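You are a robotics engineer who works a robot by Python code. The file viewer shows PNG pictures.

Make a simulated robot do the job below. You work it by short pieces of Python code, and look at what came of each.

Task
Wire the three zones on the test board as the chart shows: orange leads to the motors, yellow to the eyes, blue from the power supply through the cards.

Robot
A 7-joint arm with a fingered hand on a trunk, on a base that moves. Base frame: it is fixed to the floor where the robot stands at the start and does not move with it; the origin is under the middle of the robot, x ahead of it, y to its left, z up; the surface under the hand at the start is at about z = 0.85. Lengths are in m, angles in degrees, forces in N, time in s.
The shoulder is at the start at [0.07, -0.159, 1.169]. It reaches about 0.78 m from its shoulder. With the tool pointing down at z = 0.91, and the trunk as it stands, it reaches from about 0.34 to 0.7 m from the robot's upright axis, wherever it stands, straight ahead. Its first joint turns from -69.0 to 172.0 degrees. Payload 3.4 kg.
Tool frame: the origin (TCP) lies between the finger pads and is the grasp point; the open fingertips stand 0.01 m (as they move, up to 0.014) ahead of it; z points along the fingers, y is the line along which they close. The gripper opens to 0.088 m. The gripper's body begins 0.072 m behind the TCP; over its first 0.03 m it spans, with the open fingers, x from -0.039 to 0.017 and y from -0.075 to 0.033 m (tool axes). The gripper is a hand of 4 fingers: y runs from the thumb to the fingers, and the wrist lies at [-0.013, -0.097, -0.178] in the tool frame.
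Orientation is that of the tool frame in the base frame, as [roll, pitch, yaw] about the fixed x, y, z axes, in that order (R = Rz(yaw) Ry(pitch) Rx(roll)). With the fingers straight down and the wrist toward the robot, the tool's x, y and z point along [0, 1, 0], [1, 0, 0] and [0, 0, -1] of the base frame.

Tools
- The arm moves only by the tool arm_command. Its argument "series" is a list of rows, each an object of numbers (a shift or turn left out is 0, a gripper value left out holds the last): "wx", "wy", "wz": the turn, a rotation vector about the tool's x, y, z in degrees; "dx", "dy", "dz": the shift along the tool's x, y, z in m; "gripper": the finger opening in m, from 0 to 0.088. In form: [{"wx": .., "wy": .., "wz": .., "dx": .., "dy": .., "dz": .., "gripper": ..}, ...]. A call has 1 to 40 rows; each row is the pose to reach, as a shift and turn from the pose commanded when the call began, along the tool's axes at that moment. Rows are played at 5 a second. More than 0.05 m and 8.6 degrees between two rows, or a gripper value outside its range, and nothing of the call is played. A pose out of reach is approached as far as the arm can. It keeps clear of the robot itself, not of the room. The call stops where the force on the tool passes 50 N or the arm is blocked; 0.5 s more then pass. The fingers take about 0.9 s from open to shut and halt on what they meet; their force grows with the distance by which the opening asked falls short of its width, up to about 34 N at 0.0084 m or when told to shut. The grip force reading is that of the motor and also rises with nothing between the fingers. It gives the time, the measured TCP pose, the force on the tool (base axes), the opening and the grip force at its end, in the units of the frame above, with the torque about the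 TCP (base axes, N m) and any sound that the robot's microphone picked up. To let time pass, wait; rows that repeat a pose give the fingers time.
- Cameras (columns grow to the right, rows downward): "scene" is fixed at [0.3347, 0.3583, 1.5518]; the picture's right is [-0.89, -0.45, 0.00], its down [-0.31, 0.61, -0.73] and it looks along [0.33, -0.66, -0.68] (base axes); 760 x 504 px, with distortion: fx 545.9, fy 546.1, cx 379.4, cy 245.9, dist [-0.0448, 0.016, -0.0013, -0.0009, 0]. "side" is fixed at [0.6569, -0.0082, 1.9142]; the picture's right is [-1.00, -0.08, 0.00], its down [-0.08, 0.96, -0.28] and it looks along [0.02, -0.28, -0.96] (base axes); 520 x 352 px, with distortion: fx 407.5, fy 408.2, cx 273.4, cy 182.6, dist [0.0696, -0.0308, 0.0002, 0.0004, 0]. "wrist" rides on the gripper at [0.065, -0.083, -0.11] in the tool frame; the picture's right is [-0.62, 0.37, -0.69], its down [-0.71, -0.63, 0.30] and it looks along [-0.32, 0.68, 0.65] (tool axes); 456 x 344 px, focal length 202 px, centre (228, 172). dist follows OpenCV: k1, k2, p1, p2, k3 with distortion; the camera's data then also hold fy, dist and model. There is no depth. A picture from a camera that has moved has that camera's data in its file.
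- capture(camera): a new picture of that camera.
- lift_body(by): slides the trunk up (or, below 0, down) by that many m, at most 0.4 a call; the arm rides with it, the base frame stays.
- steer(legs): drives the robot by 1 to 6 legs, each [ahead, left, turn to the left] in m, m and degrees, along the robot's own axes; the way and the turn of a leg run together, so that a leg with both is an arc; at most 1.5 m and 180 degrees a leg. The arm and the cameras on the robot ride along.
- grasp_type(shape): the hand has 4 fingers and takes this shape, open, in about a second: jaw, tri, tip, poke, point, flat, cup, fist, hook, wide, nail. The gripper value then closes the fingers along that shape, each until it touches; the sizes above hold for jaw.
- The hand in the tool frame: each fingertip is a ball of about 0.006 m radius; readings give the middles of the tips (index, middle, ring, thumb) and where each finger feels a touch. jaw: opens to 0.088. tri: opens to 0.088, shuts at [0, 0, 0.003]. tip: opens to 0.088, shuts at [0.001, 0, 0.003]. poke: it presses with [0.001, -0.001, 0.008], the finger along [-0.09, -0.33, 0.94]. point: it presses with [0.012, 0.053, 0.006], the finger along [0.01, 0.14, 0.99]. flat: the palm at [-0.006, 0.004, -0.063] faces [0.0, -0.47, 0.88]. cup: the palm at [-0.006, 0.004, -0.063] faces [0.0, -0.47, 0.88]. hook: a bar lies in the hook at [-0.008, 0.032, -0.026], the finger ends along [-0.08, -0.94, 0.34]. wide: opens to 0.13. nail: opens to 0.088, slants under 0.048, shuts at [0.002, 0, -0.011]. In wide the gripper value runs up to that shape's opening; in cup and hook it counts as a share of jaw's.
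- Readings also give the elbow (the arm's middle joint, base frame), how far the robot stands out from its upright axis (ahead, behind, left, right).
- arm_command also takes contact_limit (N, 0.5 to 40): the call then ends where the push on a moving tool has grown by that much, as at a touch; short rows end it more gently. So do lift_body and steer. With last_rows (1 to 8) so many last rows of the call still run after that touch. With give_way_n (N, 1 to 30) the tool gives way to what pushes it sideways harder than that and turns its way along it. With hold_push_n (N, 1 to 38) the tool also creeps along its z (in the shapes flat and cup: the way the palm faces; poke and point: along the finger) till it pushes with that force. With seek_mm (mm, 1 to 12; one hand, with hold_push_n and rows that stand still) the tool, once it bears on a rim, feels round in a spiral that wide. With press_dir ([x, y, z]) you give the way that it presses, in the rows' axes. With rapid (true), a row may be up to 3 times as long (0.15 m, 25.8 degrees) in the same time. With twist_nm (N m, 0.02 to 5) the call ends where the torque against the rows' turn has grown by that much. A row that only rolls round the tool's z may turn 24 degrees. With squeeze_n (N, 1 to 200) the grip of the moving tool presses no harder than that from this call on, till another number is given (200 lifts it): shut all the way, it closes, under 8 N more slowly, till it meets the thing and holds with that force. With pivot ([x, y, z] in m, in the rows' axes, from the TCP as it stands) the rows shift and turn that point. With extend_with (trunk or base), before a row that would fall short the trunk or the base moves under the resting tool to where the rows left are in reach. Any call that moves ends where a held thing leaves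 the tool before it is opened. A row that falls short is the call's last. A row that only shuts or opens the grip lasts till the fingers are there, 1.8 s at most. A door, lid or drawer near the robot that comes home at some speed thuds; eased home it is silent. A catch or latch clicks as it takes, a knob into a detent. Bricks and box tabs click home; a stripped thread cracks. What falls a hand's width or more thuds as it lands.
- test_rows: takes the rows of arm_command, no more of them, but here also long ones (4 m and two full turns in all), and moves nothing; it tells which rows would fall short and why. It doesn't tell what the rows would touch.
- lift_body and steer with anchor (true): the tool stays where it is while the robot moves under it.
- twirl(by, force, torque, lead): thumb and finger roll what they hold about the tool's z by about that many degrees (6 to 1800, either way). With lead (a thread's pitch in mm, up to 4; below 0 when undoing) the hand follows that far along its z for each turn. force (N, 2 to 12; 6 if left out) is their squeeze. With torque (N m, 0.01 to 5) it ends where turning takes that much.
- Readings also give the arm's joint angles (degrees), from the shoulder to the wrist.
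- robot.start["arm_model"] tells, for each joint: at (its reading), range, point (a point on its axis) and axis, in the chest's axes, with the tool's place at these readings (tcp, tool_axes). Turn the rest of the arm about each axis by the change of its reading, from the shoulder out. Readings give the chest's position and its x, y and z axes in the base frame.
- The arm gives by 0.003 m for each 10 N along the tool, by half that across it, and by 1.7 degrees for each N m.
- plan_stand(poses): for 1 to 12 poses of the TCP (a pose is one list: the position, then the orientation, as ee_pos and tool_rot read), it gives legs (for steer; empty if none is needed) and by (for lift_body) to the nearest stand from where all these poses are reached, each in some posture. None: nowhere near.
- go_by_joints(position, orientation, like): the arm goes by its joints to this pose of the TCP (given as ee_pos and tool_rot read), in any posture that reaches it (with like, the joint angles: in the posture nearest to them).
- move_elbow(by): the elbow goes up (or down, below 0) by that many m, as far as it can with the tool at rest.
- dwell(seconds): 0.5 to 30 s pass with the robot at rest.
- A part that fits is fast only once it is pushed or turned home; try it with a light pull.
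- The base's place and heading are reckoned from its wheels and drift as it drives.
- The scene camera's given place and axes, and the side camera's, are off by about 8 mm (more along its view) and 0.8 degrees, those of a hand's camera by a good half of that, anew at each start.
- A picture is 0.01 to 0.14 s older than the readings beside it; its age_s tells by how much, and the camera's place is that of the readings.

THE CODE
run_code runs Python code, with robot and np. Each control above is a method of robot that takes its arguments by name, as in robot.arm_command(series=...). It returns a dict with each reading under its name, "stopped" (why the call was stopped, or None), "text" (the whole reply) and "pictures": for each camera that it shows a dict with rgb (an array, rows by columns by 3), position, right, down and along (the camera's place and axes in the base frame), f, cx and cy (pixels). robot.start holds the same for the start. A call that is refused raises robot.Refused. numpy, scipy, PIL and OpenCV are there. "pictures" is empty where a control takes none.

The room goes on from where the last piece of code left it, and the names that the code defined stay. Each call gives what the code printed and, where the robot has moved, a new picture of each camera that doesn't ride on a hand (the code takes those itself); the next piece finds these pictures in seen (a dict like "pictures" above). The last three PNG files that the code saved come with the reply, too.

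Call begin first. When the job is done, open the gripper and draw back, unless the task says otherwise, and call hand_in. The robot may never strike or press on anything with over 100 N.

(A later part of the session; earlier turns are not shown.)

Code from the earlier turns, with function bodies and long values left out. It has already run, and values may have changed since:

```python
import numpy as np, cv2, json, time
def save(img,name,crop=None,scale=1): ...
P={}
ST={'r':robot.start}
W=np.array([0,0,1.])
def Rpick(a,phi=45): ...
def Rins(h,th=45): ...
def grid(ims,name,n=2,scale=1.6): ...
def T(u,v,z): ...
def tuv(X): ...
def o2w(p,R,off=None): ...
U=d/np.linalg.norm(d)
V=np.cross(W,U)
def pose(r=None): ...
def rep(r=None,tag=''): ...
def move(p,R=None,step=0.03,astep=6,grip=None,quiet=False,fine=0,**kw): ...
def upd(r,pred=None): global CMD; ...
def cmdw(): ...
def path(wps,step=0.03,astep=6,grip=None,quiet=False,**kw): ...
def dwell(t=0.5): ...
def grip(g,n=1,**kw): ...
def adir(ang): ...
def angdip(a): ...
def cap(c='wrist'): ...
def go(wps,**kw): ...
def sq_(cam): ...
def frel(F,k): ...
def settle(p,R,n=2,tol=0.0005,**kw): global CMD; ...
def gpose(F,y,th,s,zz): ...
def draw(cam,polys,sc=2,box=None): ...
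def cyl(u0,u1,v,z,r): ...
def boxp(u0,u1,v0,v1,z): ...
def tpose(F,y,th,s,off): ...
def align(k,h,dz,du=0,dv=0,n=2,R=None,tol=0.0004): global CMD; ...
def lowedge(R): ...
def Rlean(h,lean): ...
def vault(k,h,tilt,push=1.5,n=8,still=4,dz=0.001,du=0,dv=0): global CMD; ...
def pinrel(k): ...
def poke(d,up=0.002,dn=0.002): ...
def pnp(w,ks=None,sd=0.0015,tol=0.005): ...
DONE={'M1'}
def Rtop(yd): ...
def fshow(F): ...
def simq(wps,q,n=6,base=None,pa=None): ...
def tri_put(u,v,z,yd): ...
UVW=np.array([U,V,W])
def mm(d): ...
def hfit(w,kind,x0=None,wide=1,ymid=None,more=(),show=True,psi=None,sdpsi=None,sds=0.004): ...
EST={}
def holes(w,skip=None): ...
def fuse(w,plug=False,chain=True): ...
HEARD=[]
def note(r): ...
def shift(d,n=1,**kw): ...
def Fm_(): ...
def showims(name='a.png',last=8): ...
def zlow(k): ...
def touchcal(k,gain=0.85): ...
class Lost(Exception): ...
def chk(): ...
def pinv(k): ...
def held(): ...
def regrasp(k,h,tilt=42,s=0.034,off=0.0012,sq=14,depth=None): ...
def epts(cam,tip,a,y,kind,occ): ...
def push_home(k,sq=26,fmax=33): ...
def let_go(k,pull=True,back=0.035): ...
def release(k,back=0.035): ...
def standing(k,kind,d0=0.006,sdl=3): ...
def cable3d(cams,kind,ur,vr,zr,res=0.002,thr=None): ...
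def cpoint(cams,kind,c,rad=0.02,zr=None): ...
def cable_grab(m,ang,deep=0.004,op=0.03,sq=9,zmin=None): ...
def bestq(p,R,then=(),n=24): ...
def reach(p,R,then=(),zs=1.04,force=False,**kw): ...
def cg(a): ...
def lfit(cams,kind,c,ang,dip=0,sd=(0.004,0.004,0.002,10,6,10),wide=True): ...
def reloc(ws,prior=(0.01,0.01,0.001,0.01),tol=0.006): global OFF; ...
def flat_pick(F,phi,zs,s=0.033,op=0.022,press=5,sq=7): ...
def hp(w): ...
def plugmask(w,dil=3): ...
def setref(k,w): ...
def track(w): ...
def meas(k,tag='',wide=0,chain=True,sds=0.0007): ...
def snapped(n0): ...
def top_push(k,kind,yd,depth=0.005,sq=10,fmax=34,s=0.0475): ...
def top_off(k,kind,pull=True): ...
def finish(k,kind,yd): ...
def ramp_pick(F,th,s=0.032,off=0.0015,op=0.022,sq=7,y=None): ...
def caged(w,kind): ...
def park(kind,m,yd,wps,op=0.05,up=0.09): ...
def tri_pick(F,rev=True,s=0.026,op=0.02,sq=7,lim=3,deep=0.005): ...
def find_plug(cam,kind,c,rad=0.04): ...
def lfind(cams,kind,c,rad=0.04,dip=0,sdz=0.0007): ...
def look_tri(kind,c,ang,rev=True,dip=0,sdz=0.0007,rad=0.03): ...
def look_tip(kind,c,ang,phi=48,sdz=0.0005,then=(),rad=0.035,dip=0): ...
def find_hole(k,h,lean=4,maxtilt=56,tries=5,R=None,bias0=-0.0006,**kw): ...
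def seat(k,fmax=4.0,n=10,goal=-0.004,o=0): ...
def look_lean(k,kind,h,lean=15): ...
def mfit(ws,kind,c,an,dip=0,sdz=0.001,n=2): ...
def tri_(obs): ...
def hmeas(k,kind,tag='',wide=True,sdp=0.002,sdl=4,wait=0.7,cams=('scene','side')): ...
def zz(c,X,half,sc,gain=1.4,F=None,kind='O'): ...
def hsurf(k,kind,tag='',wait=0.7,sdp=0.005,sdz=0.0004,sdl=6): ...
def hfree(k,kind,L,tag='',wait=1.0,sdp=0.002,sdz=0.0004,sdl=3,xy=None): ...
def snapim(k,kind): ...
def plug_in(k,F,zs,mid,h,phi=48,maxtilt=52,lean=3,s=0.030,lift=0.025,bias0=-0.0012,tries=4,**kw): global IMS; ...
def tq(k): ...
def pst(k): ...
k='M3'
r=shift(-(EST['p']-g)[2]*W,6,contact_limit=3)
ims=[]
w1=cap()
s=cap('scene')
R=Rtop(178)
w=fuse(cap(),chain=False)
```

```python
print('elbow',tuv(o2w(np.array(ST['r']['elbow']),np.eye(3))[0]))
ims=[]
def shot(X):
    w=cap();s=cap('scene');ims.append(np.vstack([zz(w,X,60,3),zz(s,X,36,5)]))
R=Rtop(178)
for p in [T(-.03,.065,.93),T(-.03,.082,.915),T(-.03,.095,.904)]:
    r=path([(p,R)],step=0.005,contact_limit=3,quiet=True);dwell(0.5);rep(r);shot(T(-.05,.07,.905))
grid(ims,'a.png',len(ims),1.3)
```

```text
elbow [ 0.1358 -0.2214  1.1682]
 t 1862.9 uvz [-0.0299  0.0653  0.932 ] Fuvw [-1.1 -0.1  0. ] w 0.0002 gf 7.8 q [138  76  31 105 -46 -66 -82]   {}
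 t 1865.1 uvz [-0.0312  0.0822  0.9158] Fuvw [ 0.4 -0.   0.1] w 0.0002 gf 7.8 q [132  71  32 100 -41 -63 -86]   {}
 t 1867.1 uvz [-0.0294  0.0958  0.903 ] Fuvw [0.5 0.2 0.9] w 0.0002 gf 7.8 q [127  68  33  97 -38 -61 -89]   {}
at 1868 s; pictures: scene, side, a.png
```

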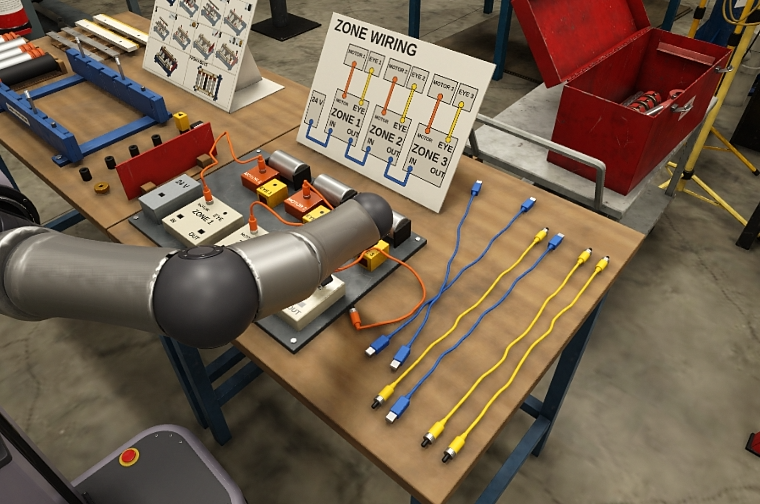

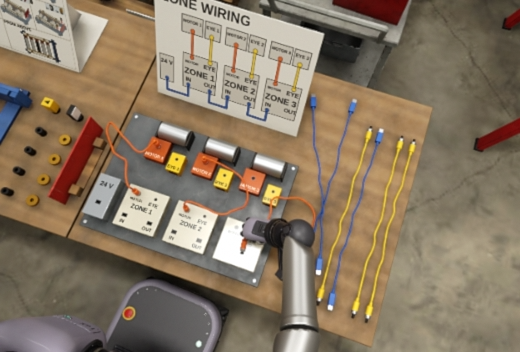

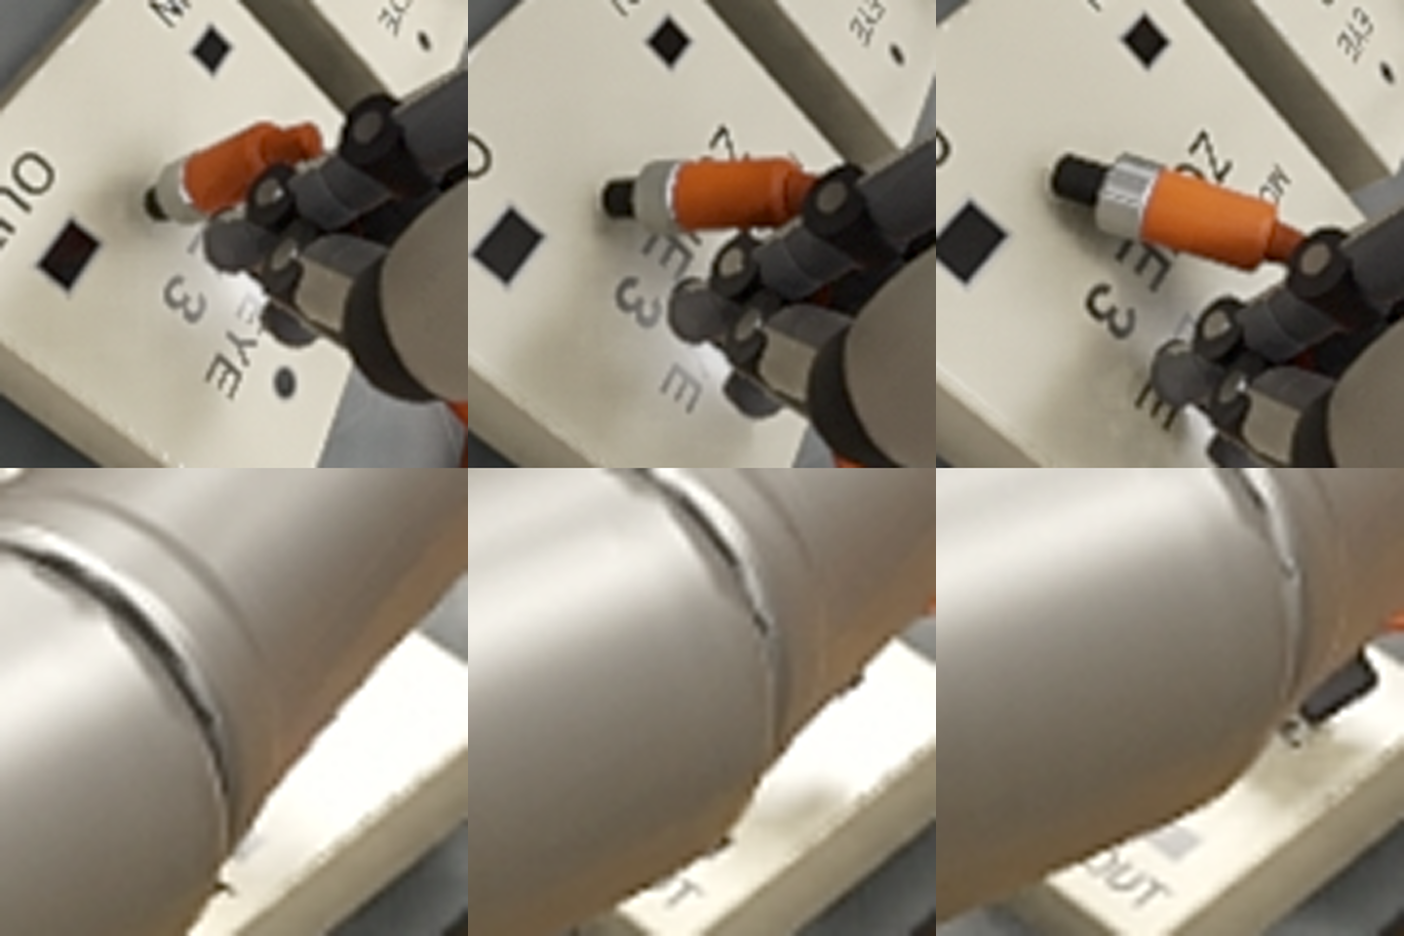

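```python
ims=[]
note(grip(0.016,3));note(dwell(0.5));shot(T(-.05,.07,.905));print(ST['r']['fingertips'])
shift(0.02*W,4);note(dwell(0.5));shot(T(-.05,.07,.905));print(ST['r']['fingertips'])
grid([i[:360] for i in ims],'a.png',len(ims),1.6)
```

```text
[[0.0065, 0.0141, 0.0042], [-0.0066, 0.014, 0.0032], [-0.021, -0.0059, -0.0475], [0.0, -0.0151, 0.0031]]
[[0.0066, 0.015, 0.0048], [-0.0071, 0.0135, 0.0032], [-0.021, -0.0059, -0.0475], [0.0, -0.0151, 0.0031]]
at 1873 s; pictures: scene, side, a.png
```

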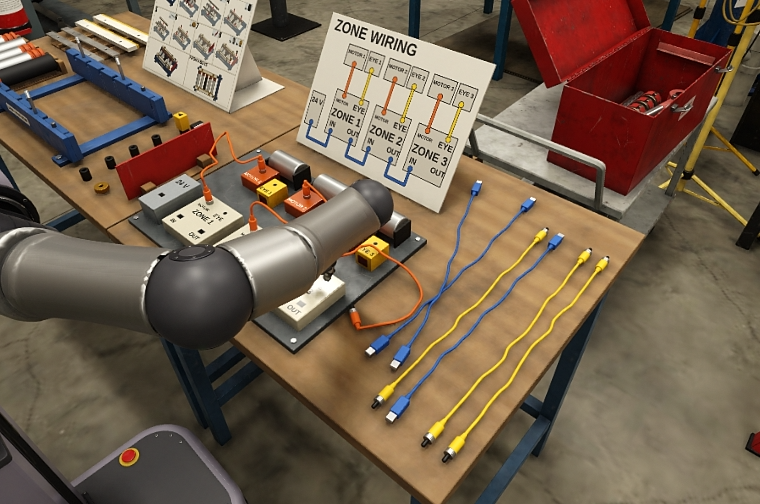

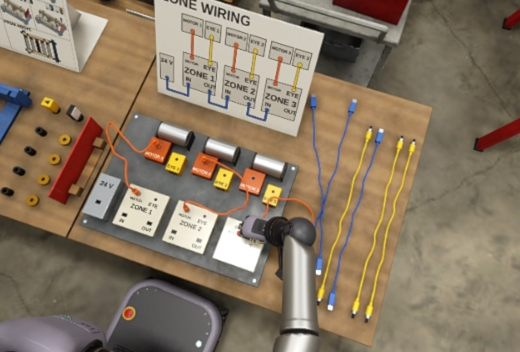

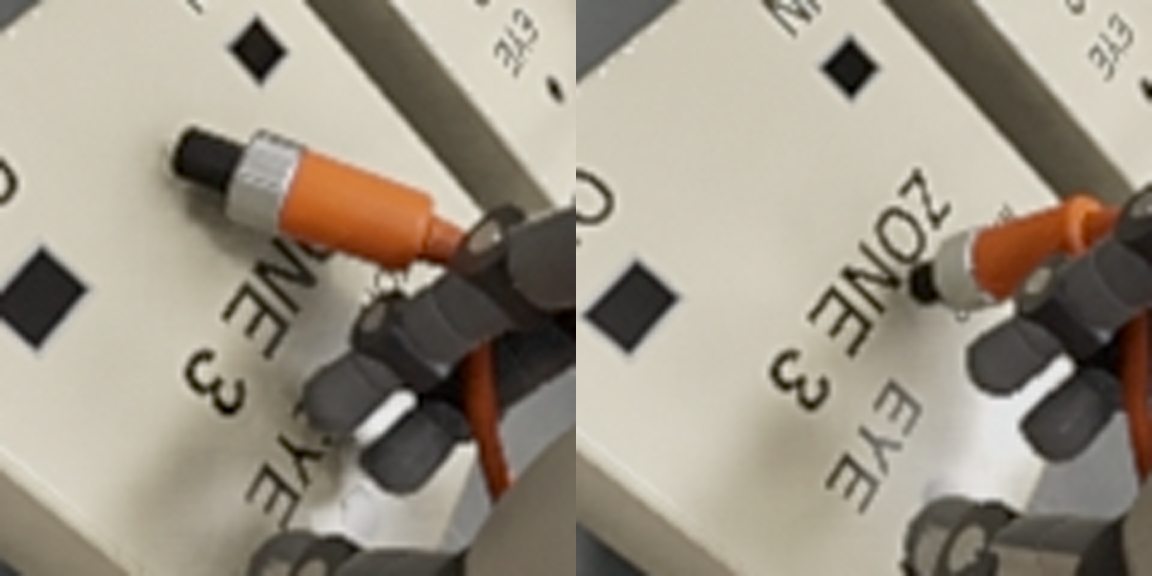

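```python
ims=[]
R=Rtop(178)
for p in [T(-.022,.09,.945),T(-.018,.045,.945),T(-.018,.05,.933),T(-.018,.068,.918),T(-.018,.085,.904)]:
    r=path([(p,R)],step=0.007,quiet=True)
dwell(0.5);shot(T(-.05,.07,.905))
note(upd(robot.grasp_type(shape='tip')));note(dwell(0.5));shot(T(-.05,.07,.905));print(ST['r']['fingertips'])
shift(0.015*W,3);note(dwell(0.5));shot(T(-.05,.07,.905))
grid([i[:360] for i in ims],'a.png',len(ims),1.4);save(cap()['rgb'],'b.png',None,2)
```

```text
[[-0.0015, 0.0497, 0.0017], [-0.0078, -0.0018, -0.0422], [-0.021, -0.0059, -0.0475], [0.0004, -0.0499, 0.0011]]
at 1888 s; pictures: scene, side, a.png, b.png
```

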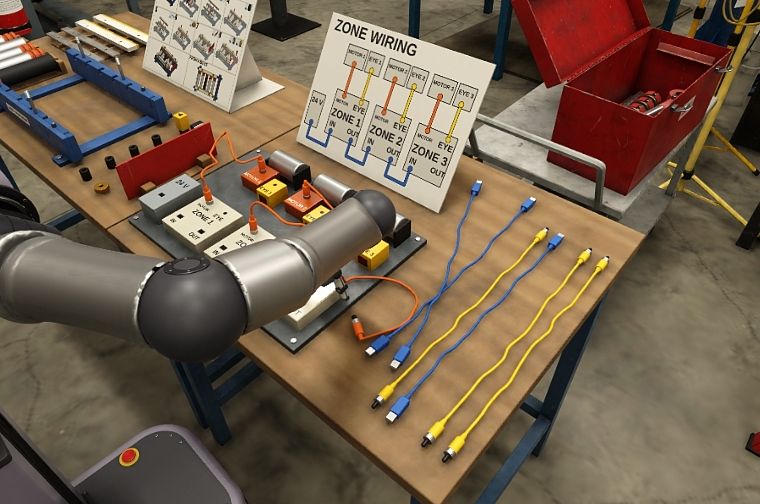

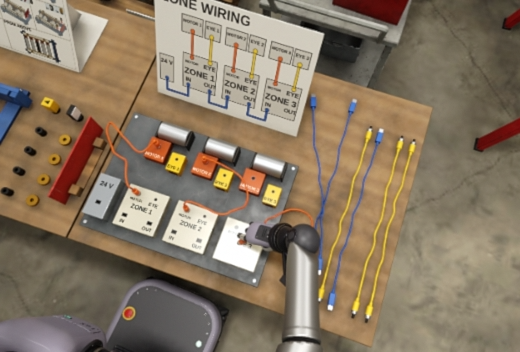

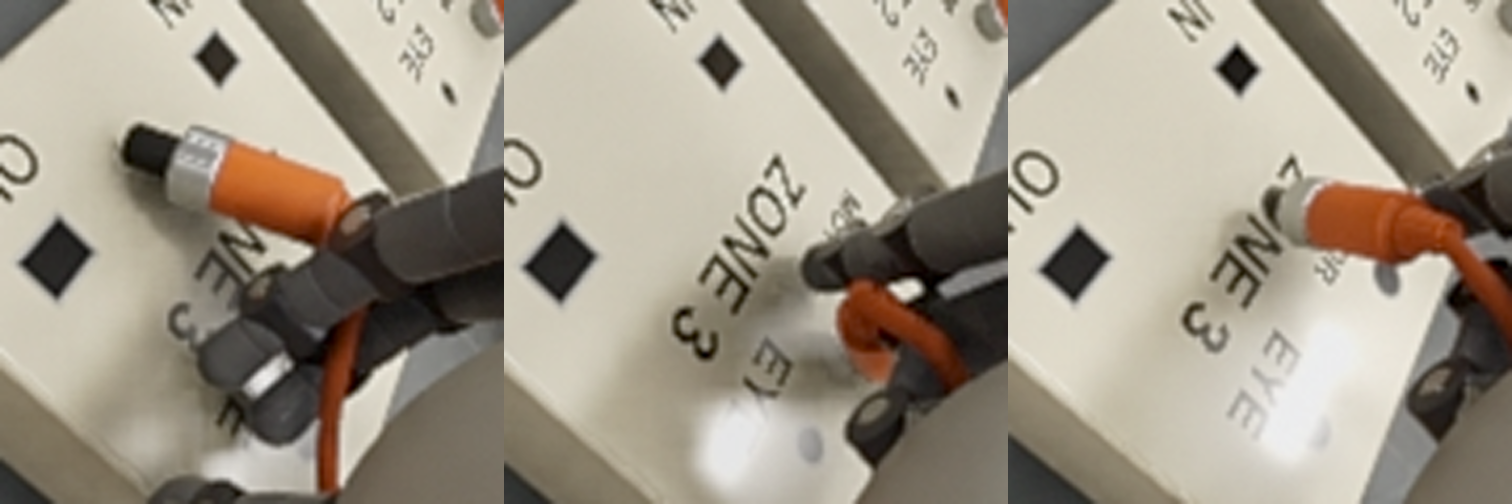

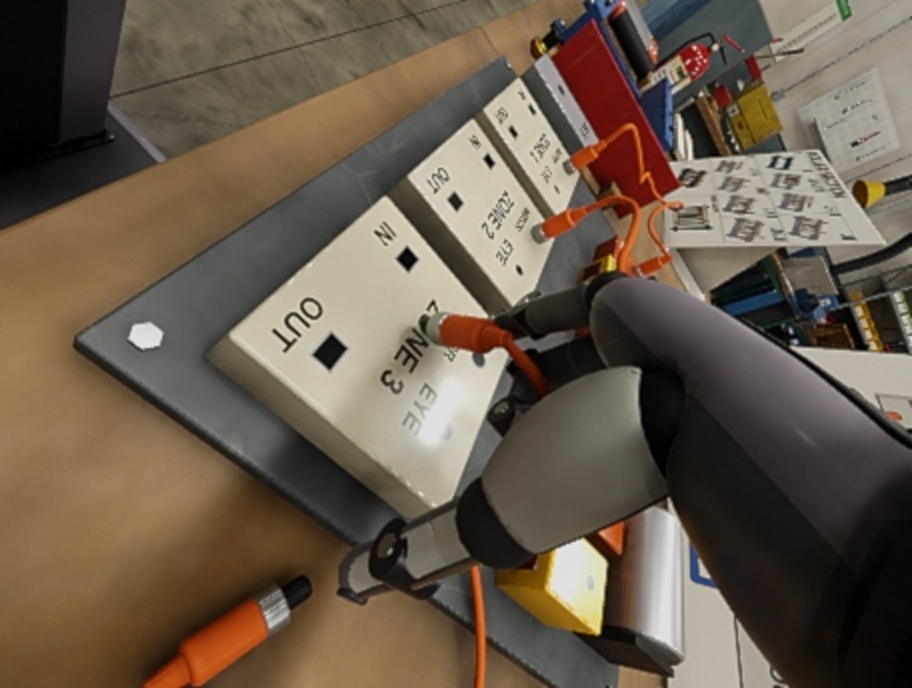

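```python
ims=[]
shift(-0.014*W+0.014*V,4);note(dwell(0.5));shot(T(-.05,.09,.905))
note(upd(robot.grasp_type(shape='jaw')));note(dwell(0.5));shot(T(-.05,.09,.905))
shift(0.05*W,6);note(dwell(0.5));shot(T(-.05,.09,.905))
grid([i[:360] for i in ims],'a.png',len(ims),1.4);save(cap()['rgb'],'b.png',None,2)
```

```text
at 1896 s; pictures: scene, side, a.png, b.png
```

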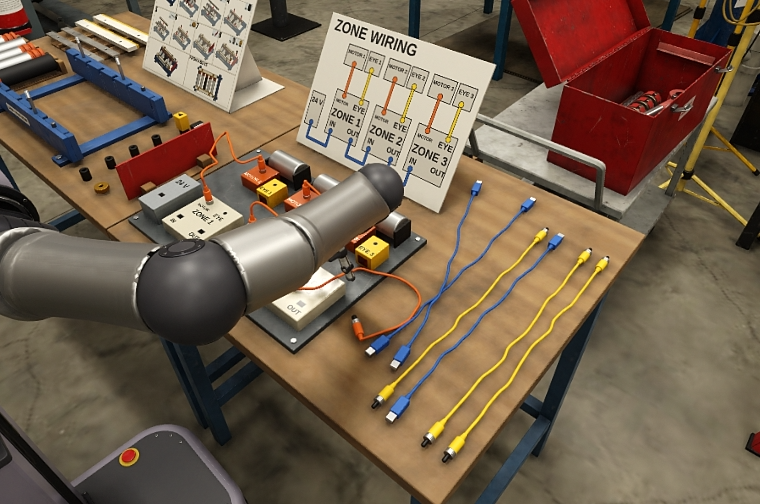

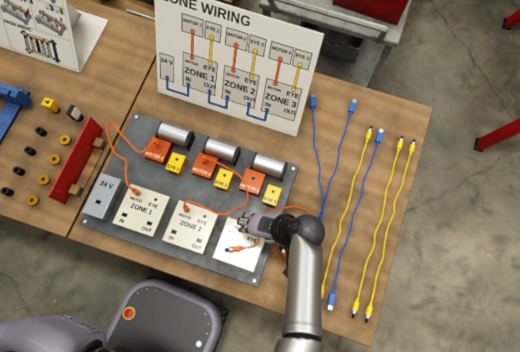

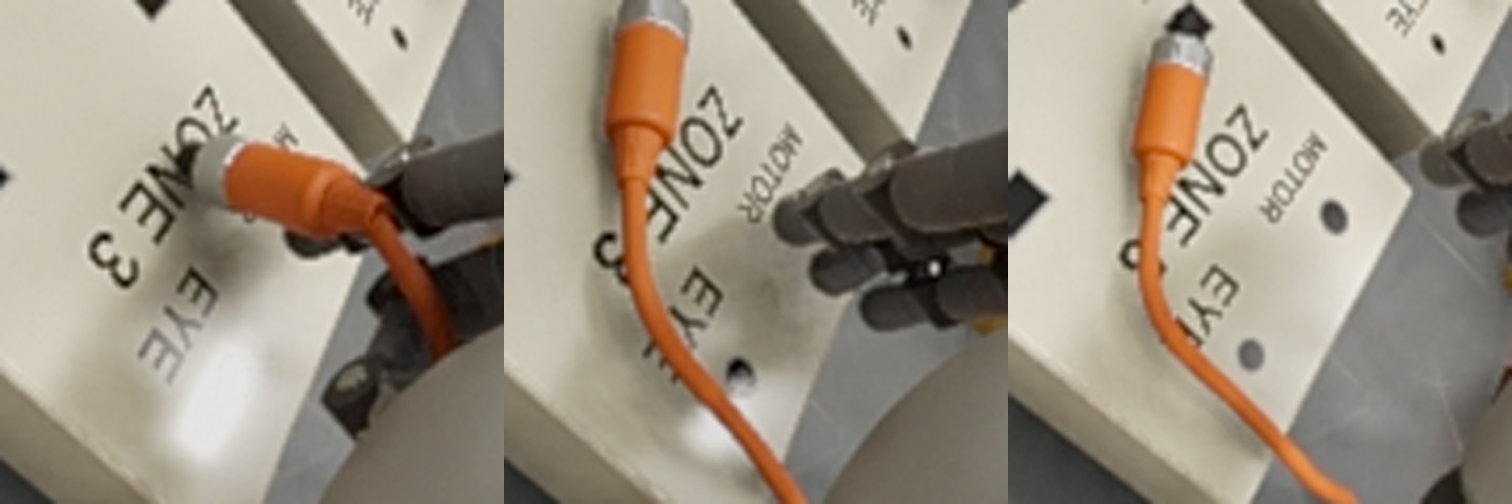

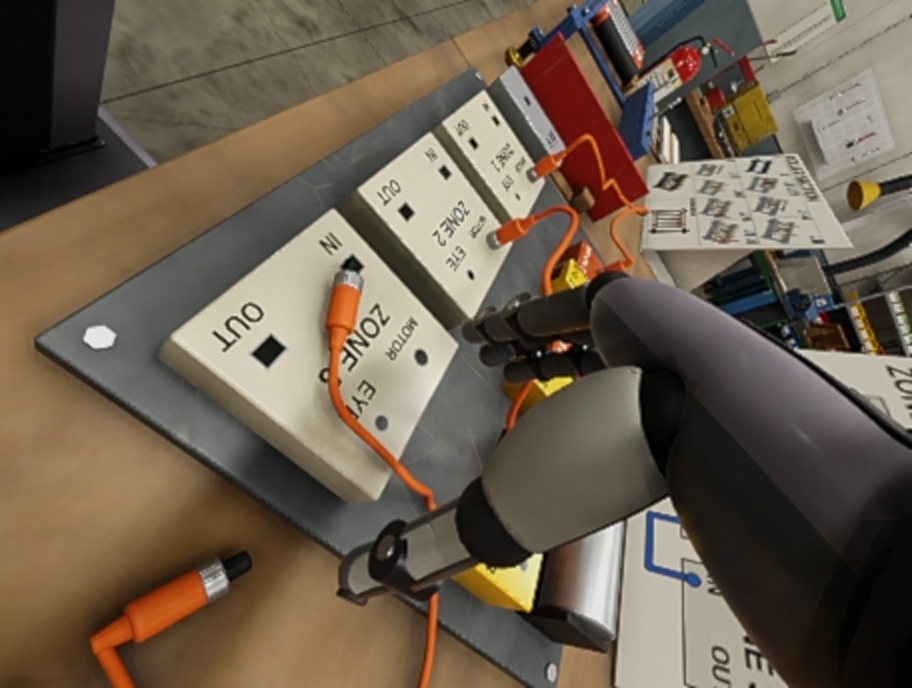

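```python
w=fuse(cap(),chain=False);F=lfind([w],'O',(-.065,.055,.8987),0.03)
c=tuv(F['c']);an=angdip(F['a'])[0]
F,im,w=look_tip('O',(c[0],c[1],.8987),an)
grid([im],'a.png',1,1.5)
```

```text
found [351.571  -0.072   0.053 204.   ]
O centre [-0.0689  0.055   0.8977] ang/dip [-154.8   -1.5] y [-0.43  0.9   0.  ] sc 216 sg [0.8 0.3 0.6 0.9 1.6 0.1]
found [292.629  -0.072   0.053 204.   ]
O centre [-0.0695  0.0548  0.8971] ang/dip [-153.8   -3.5] y [-0.44  0.9   0.  ] sc 182 sg [0.6 0.3 0.5 1.3 2.1 0.1]
at 1900 s; pictures: scene, side, a.png
```

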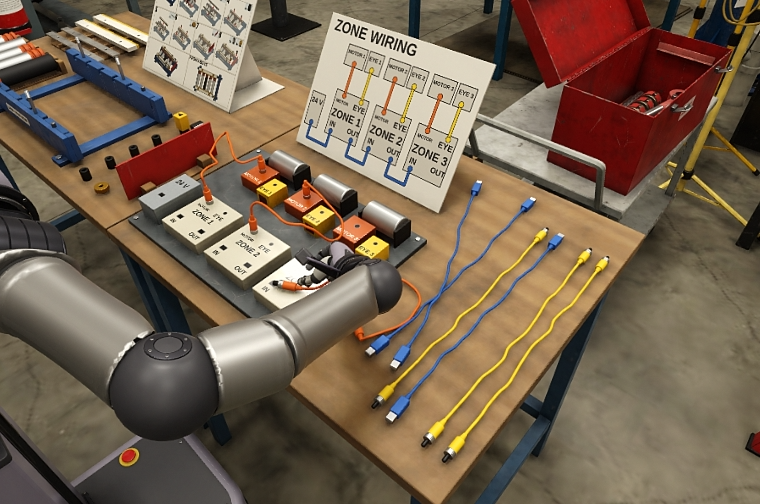

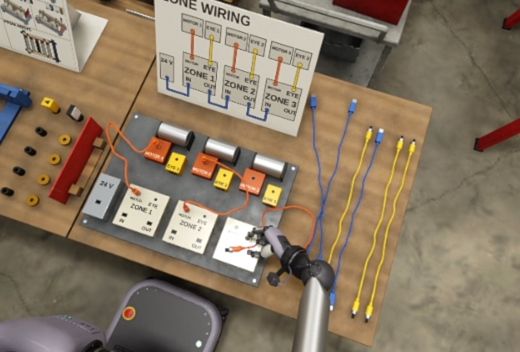

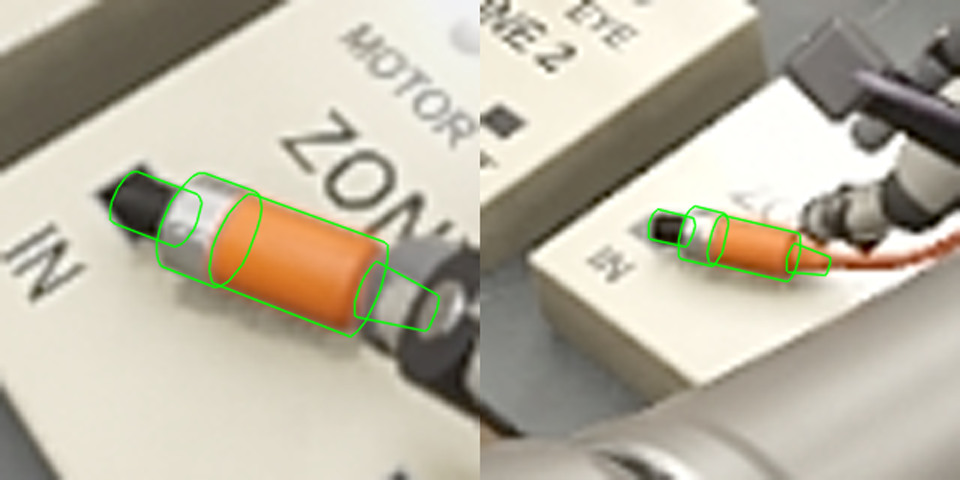

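```python
mid=[(T(-.06,.10,.96),Rpick(adir(-125),22)),(T(-.07,.15,.97),Rpick(adir(-90),0)),(T(-.08,.2,.97),Rins(adir(100),25))]
ok=plug_in('M3',F,.8912,mid,h=100)
```

```text
O centre [-0.0697  0.0546  0.8972] ang/dip [-153.1   -3.3] y [-0.45  0.89  0.  ] sc 136 sg [0.4 0.3 0.5 1.1 1.5 0.1]
tips above surface [6.7 6.7] touch [True, False, False, True] [-0.6, 0.7, 5.4] lateral 0.5
hand [32.6  1.6 43.4  0.3  0.2  0. ] sc 168
  w 0.0033 gf 7.5
hand [31.6  1.7 41.9 -0.9  0.  -0. ] sc 180
hand [32.1  1.3 48.5 -0.4 -0.   0. ] sc 148
 hover tip [ 0.7  2.2 11. ] lean [-5.  2.] h [31.6  1.1 48.2 -4.9  0. ] sc150 F [-0.2 -0.2 -0.3] gf 3.3 3 ncc0.00
 over  tip [ 1.1 -1.8  3.7] lean [-5.  4.] h [31.8  0.9 50.1 -4.8  0. ] sc178 F [ 0.2  0.2 -0.3] gf 3.1 2 ncc0.85
 over  tip [ 2.1 -1.3  3.8] lean [-5.  4.] h [31.7  1.1 50.1 -4.8  0. ] sc171 F [-0.1 -0.1 -0.1] gf 3.3 2 ncc0.86
 over  tip [ 0.9 -4.4  4.2] lean [-6.  9.] h [32.2  1.9 55.  -4.6  0. ] sc161 F [-0.  -0.   0.3] gf 3.2 2 ncc0.89
 over  tip [ 0.5 -2.4  4. ] lean [-6.  9.] h [32.3  1.9 55.5 -4.6  0. ] sc167 F [0.  0.1 0.1] gf 2.9 2 ncc0.93
 poke  tip [ 2.2 -2.  -0.7] lean [-6.  9.] h [31.7  1.7 55.6 -4.7  0. ] sc159 F [ 0.4 -0.4  0.3] gf 3.1 2 ncc0.86
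 more  tip [ 2.  -1.6 -0.8] lean [-6. 11.] h [31.5  1.  56.8 -4.7  0. ] sc153 F [-0.1 -0.2  1.6] gf 3.5 2 ncc0.87
 seat  tip [ 2.8 -2.4 -0.7] lean [-6.  9.] h [31.   1.5 54.8 -4.4  0. ] sc147 F [-0.3  0.5  2.4] gf 6.5 2 ncc0.85
 seat  tip [ 1.6 -1.5 -1.5] lean [-5.  5.] h [31.1  1.4 50.6 -4.3  0. ] sc143 F [-0.1  0.4  1.4] gf 3.0 3 ncc0.85
 seat  tip [ 2.1 -1.7 -1.7] lean [-5.  2.] h [30.5  1.8 48.3 -4.6  0. ] sc127 F [-0.6  0.4  3.2] gf 7.7 3 ncc0.85
 seat  tip [ 2.4 -2.3 -2. ] lean [-5.  5.] h [30.5  1.9 51.  -4.7  0. ] sc133 F [-0.4  0.7  3.3] gf 6.3 3 ncc0.85
 seat  tip [ 3.3 -3.3 -2.9] lean [-6.  6.] h [30.5  2.  52.7 -4.8  0. ] sc119 F [-0.7  0.2  4. ] gf 6.9 2 ncc0.85
 seat  tip [ 2.8 -2.8 -3.2] lean [-5.  4.] h [30.2  2.  50.3 -5.   0. ] sc113 F [0.2 0.1 4.6] gf 7.0 2 ncc0.82
 seat  tip [ 2.6 -2.8 -3.6] lean [-6.  6.] h [30.2  1.8 52.2 -4.9  0. ] sc118 F [-0.6  0.7  5.5] gf 6.6 3 ncc0.84
   bias -2.0
 lift  tip [ 3.9 -4.   0.3] lean [-5.  8.] h [31.8  1.4 54.2 -4.   0. ] sc141 F [-0.1  0.1  0.5] gf 3.5 2 ncc0.87
 over  tip [ 2.1 -2.2  4.1] lean [-5. 10.] h [32.1  1.3 56.1 -3.9  0. ] sc157 F [ 0.1  0.2 -0. ] gf 3.0 2 ncc0.89
 over  tip [0.8 1.6 4.6] lean [-6.  5.] h [31.   1.4 51.1 -5.2  0. ] sc172 F [-0.1  0.2 -0.2] gf 2.8 2 ncc0.91
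 over  tip [ 1.2 -2.7  4.4] lean [-5.  6.] h [31.3  1.7 52.2 -4.2  0. ] sc178 F [-0.2  0.3 -0. ] gf 2.9 2 ncc0.91
 over  tip [ 1.5 -2.4  5. ] lean [-5.  6.] h [31.3  1.7 52.5 -4.2  0. ] sc178 F [-0.1 -0.1 -0.1] gf 3.6 2 ncc0.90
 poke  tip [ 2.  -1.8 -0.8] lean [-5.  9.] h [31.3  1.6 54.8 -4.3  0. ] sc149 F [-0.1  0.1  0. ] gf 2.7 3 ncc0.88
 more  tip [ 1.4 -1.4 -1.3] lean [-5.  8.] h [31.   1.5 54.7 -4.2  0. ] sc152 F [-0.2  0.1  1.2] gf 3.3 3 ncc0.89
 more  tip [-0.1  0.7 -1.9] lean [-5.  4.] h [30.7  1.5 50.  -4.7  0. ] sc153 F [-0.1  0.8  2.4] gf 7.2 3 ncc0.83
 seat  tip [-0.3  0.9 -2.2] lean [-4.  0.] h [30.7  1.5 46.5 -4.5  0. ] sc147 F [-1.3  0.4  3.2] gf 6.7 3 ncc0.84
 seat  tip [ 2.5 -2.3 -2.1] lean [-5.  4.] h [31.4  2.  50.3 -4.7  0. ] sc133 F [-0.7  0.7  3.7] gf 6.8 2 ncc0.85
 seat  tip [ 3.  -3.3 -3.3] lean [-6.  7.] h [31.8  2.  53.3 -4.9  0. ] sc124 F [-1.1  0.8  4.1] gf 7.1 3 ncc0.84
 seat  tip [ 3.  -3.1 -3.7] lean [-6.  6.] h [32.1  1.9 53.  -4.8  0. ] sc120 F [-0.7  0.7  3.9] gf 7.3 3 ncc0.85
   bias -1.2
 lift  tip [ 4.4 -6.3  1.3] lean [-6. 13.] h [32.2  0.9 59.1 -4.1  0. ] sc166 F [0.3 0.3 0. ] gf 2.7 2 ncc0.88
 over  tip [2.1 1.2 4.1] lean [-6.  8.] h [31.   1.4 54.2 -4.8  0. ] sc165 F [-0.2  0.3 -0.3] gf 3.0 2 ncc0.87
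 over  tip [ 0.8 -1.2  4.2] lean [-5.  9.] h [31.4  1.8 55.7 -3.9  0. ] sc177 F [-0.  -0.  -0.2] gf 3.1 2 ncc0.85
 poke  tip [ 2.6 -3.2  1.9] lean [-7. 11.] h [31.5  2.5 58.1 -5.5  0. ] sc184 F [ 0.4  0.  -0.4] gf 3.0 2 ncc0.90
 more  tip [ 1.4 -1.2  0.4] lean [-6.  9.] h [31.   1.6 55.5 -4.8  0. ] sc180 F [-0.   0.1  0.2] gf 3.1 2 ncc0.89
 more  tip [ 0.9 -0.6 -0. ] lean [-5.  8.] h [30.6  1.9 54.5 -4.2  0. ] sc175 F [0.1 0.1 1.2] gf 2.7 3 ncc0.89
 more  tip [-0.   0.3 -1.6] lean [-5.  7.] h [30.   1.3 53.4 -4.4  0. ] sc149 F [-0.5  0.2  2.2] gf 7.4 3 ncc0.87
 seat  tip [ 0.9 -0.5 -1.4] lean [-5.  7.] h [30.1  1.3 52.8 -4.3  0. ] sc148 F [-1.2  0.6  2.1] gf 6.6 3 ncc0.87
 seat  tip [ 2.4 -2.6 -2.1] lean [-5.  7.] h [30.5  1.4 52.9 -4.6  0. ] sc127 F [-1.4  0.2  2.7] gf 6.8 3 ncc0.85
 seat  tip [ 3.1 -3.  -2.1] lean [-6.  5.] h [30.1  1.3 52.  -4.9  0. ] sc121 F [-1.6  0.8  4.5] gf 7.0 2 ncc0.83
 seat  tip [ 2.1 -2.4 -3.8] lean [-5.  4.] h [30.   1.3 50.8 -4.9  0. ] sc112 F [-1.4  1.1  4.1] gf 7.1 3 ncc0.83
found True
 t 1961.8 uvz [-0.0899  0.242   0.9194] Fuvw [-1.2 -0.4  4.3] w 0.0005 gf 7.1 q [ 103   62   57   90  -24  -33 -136]   {'mean force': [1.21, -1.35, 4.1], 'touch': [[-0.0001, 0.006, 0.0034], None, None, [-0.0009, -0.0084, 0.0026]]}
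at 1962 s; pictures: scene, side, b.png
```

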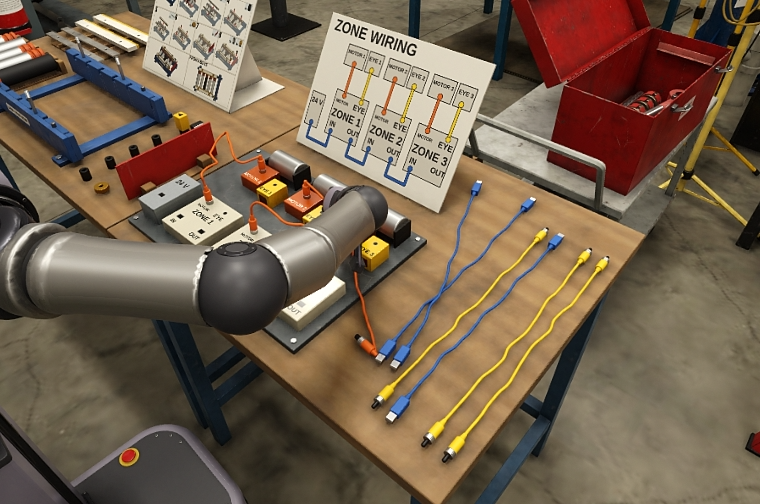

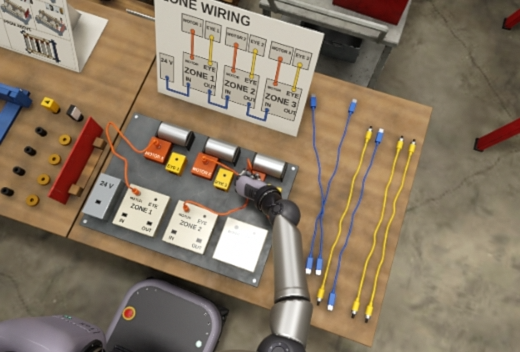

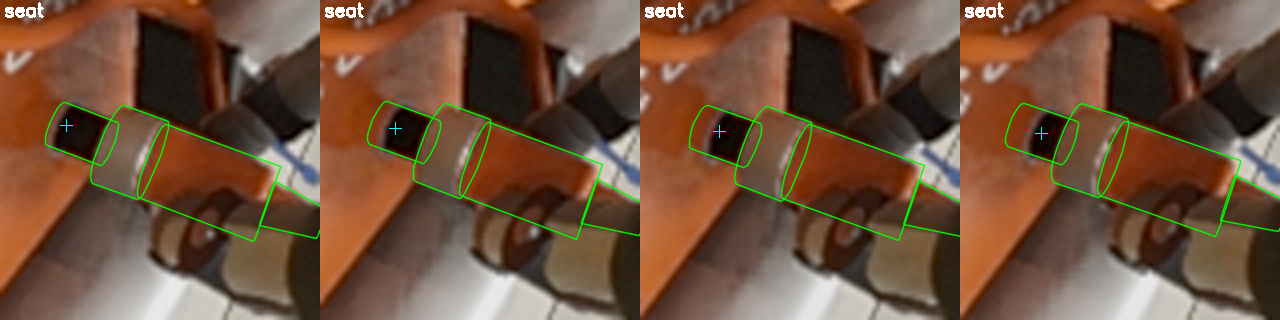

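```python
k='M3';release(k);F,w=standing(k,'O',0.004)
p,R=cmdw();move(p+0.05*W,R,quiet=True);s=cap('scene');w2=cap()
grid([zz(w,P[k]+0.03*W,60,4,F=F),zz(w2,P[k]+0.03*W,60,4),zz(s,P[k]+0.03*W,60,4)],'a.png',3,1.05)
```

```text
M3 tip [ 0.  -0.  -3.4] top leans (u,v) [-2.3 -0.9] sc 145 sg [0.2 0.3 0.6 1.4 1.9 0.1]
at 1968 s; pictures: scene, side, a.png
```

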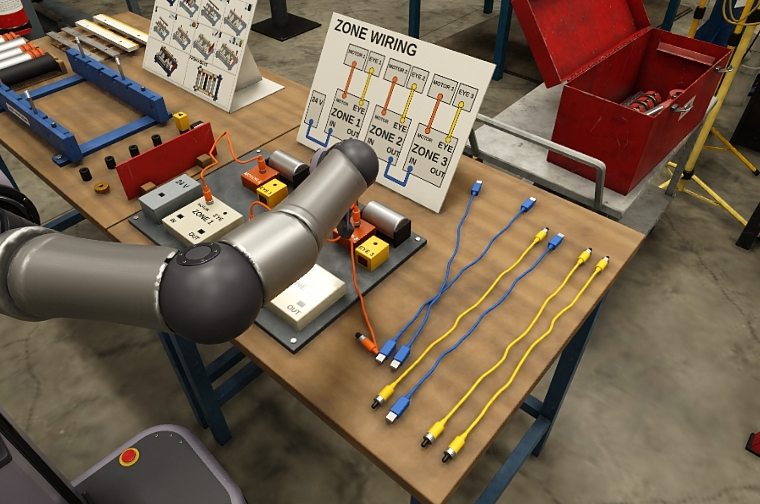

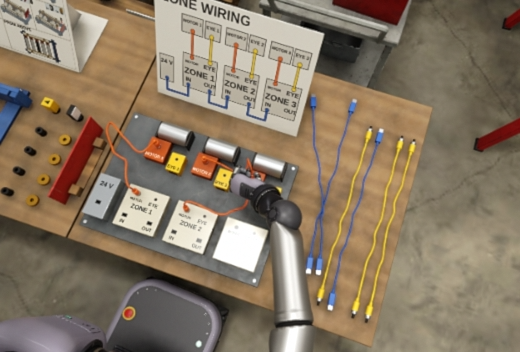

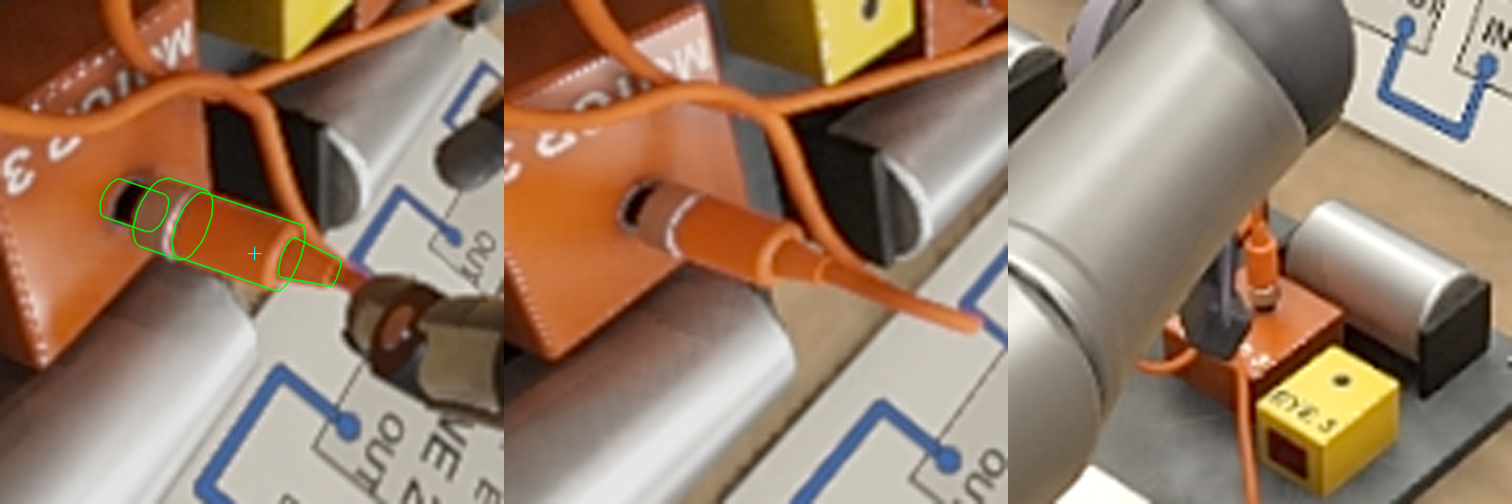

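```python
R=Rtop(90);reach(P[k]+0.125*W,R,[(P[k]+0.03*W,R)]);upd(robot.grasp_type(shape='tri'));grip(0.024,2);dwell(0.5)
w3=fuse(cap(),chain=False);s=cap('scene');sd=cap('side')
G,S=cable3d([w,w2,w3,s],'O',(-.15,-.04),(.18,.31),(.93,.99),0.002)
kk=S>0.6*S.max()
import collections
for z in np.arange(.93,.99,.008):
    m=kk&(abs(G[:,2]-z)<0.004)
    if m.any():
        pts=G[m];ss=S[m];out=[]
        while len(pts):
            j=ss.argmax();nb=np.linalg.norm(pts-pts[j],axis=1)<0.012;out.append((np.round((pts[nb].mean(0)-tuv(P[k]))*1e3)[:2].tolist(),round(ss[j],2)));pts=pts[~nb];ss=ss[~nb]
        print('%.0f'%((z-P[k][2])*1e3),out)
grid([zz(w3,P[k]+0.04*W,60,4),zz(s,P[k]+0.04*W,40,6),zz(sd,P[k]+0.04*W,30,8)],'a.png',3,1.05)
```

```text
39 [([-22.0, 24.0], np.float32(1.14)), ([20.0, -58.0], np.float32(0.9)), ([10.0, -48.0], np.float32(0.86))]
47 [([-22.0, 26.0], np.float32(1.02)), ([-3.0, -1.0], np.float32(0.8)), ([21.0, -61.0], np.float32(0.76)), ([5.0, -13.0], np.float32(0.71))]
55 [([-23.0, 26.0], np.float32(0.98)), ([-3.0, 1.0], np.float32(0.8)), ([17.0, -24.0], np.float32(0.72))]
63 [([-22.0, 25.0], np.float32(0.86)), ([15.0, -26.0], np.float32(0.85)), ([-4.0, 2.0], np.float32(0.8))]
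at 1975 s; pictures: scene, side, a.png
```

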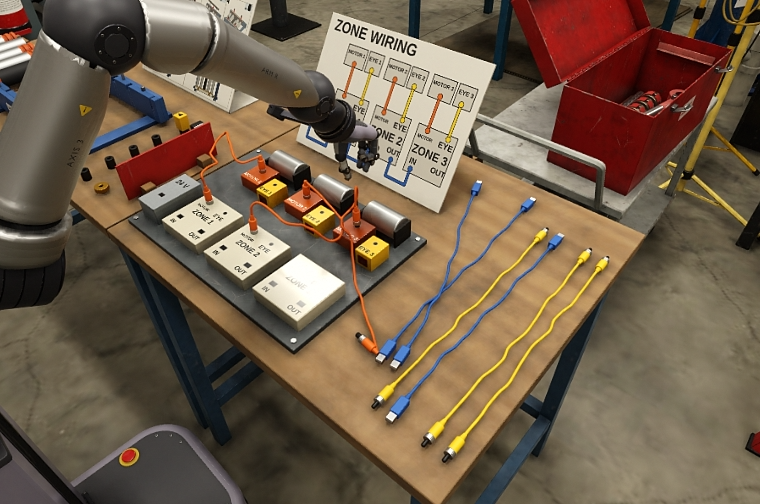

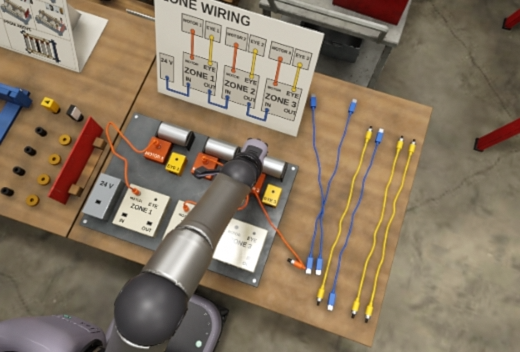

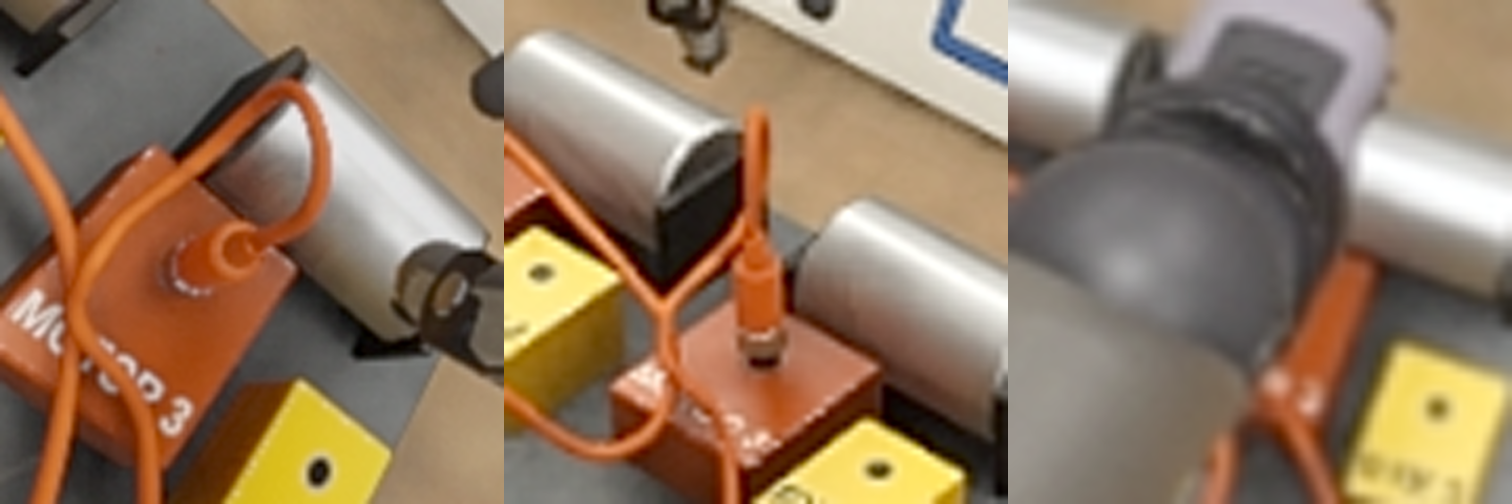

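```python
def push_start(k,kind,yd,depth,op=0.002,s=0.0485,oy=-0.0012,sq=12):
    R=Rtop(yd);g=P[k]+(s-depth+0.003)*W+oy*R[:,1]
    reach(g+0.06*W,R,[(g-0.015*W,R)])
    if ST['r']['shape']!='tri': upd(robot.grasp_type(shape='tri'))
    grip(0.024,2);note(dwell(0.5));w=fuse(cap(),chain=False);shift((g-w['tool'][0])*[1,1,0]*0.9-0.035*W,4)
    r=shift(-(EST['p']-g)[2]*W,6,contact_limit=3)
    for i in range(4):
        note(dwell(0.5));w=fuse(cap());e=g-w['tool'][0]
        if np.linalg.norm(e*[1,1,.4])<0.0008 or i==3 or r['stopped']: break
        shift(e*0.8)
    print('  at plug',mm(e),len(w['ks']),r['stopped'],ST['r'].get('touch'),np.round(Fm_(),1));ims=[zz(w,P[k]+0.03*W,40,4)]
    if r['stopped']: return False,ims
    note(grip(op,3,squeeze_n=sq));note(dwell(0.5));pst(k);ims.append(zz(cap(),P[k]+0.03*W,40,4));return True,ims
def push_on(k,n=14,fmax=30,gain=0.0002):
    n0=len(HEARD)
    for i in range(n):
        f=Fm_();shift(np.clip(UVW.T@(f*[1,1,0])*gain,-0.0005,0.0005)-0.0025*W,2);note(dwell(0.5));pst(k)
        if snapped(n0): DONE.add(k);print('SNAP');return True
        f=Fm_()
        if f[2]>fmax or pose()[0][2]-P[k][2]<0.03 or np.linalg.norm(f[:2])>3.5: return False
    return False
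ok,ims=push_start(k,'O',45,0.0034)
if ok: ok=push_on(k,3);ims.append(zz(cap(),P[k]+0.03*W,40,4))
grid(ims,'a.png',len(ims),1.4);print(ST['r']['fingertips'])
```

```text
at plug [-0.7 -0.1 -0.9] 1 None None [-0.1  0.2 -0.4]
  z 48.0 [0.2 1.1] [-0.  -0.3 -0.1] M [-6. 13. -1.] 0.1 tips y [8.1, 6.8, -6.4, -8.0] [[5, 3, 4], None, None, [1, -2, 2]]
  z 46.1 [ 1.1 -0.6] [-0.1  0.2  3.4] M [-37.   3.  -9.] 2.1 tips y [8.2, 2.4, -3.8, -3.8] [[3, 6, 4], [-1, 4, 2], None, [0, 1, 3]]
  z 43.0 [0.7 0.4] [0.2 0.4 3.9] M [-15. -12.   1.] 0.7 tips y [7.0, 4.0, -5.4, -7.0] [[4, 5, 5], [-5, 3, 6], None, [0, -2, 2]]
  z 44.2 [ 0.8 -0.5] [0.3 0.3 6.2] M [ 34. -11. -10.] 0.1 tips y [7.0, 4.0, -5.4, -7.0] [[4, 4, 5], [-5, 2, 6], None, [0, -2, 4]]
[[0.0066, 0.007, 0.004], [-0.0075, 0.004, 0.0022], [-0.0212, -0.0054, -0.0476], [-0.0002, -0.007, 0.0016]]
at 1989 s; pictures: scene, side, a.png
```

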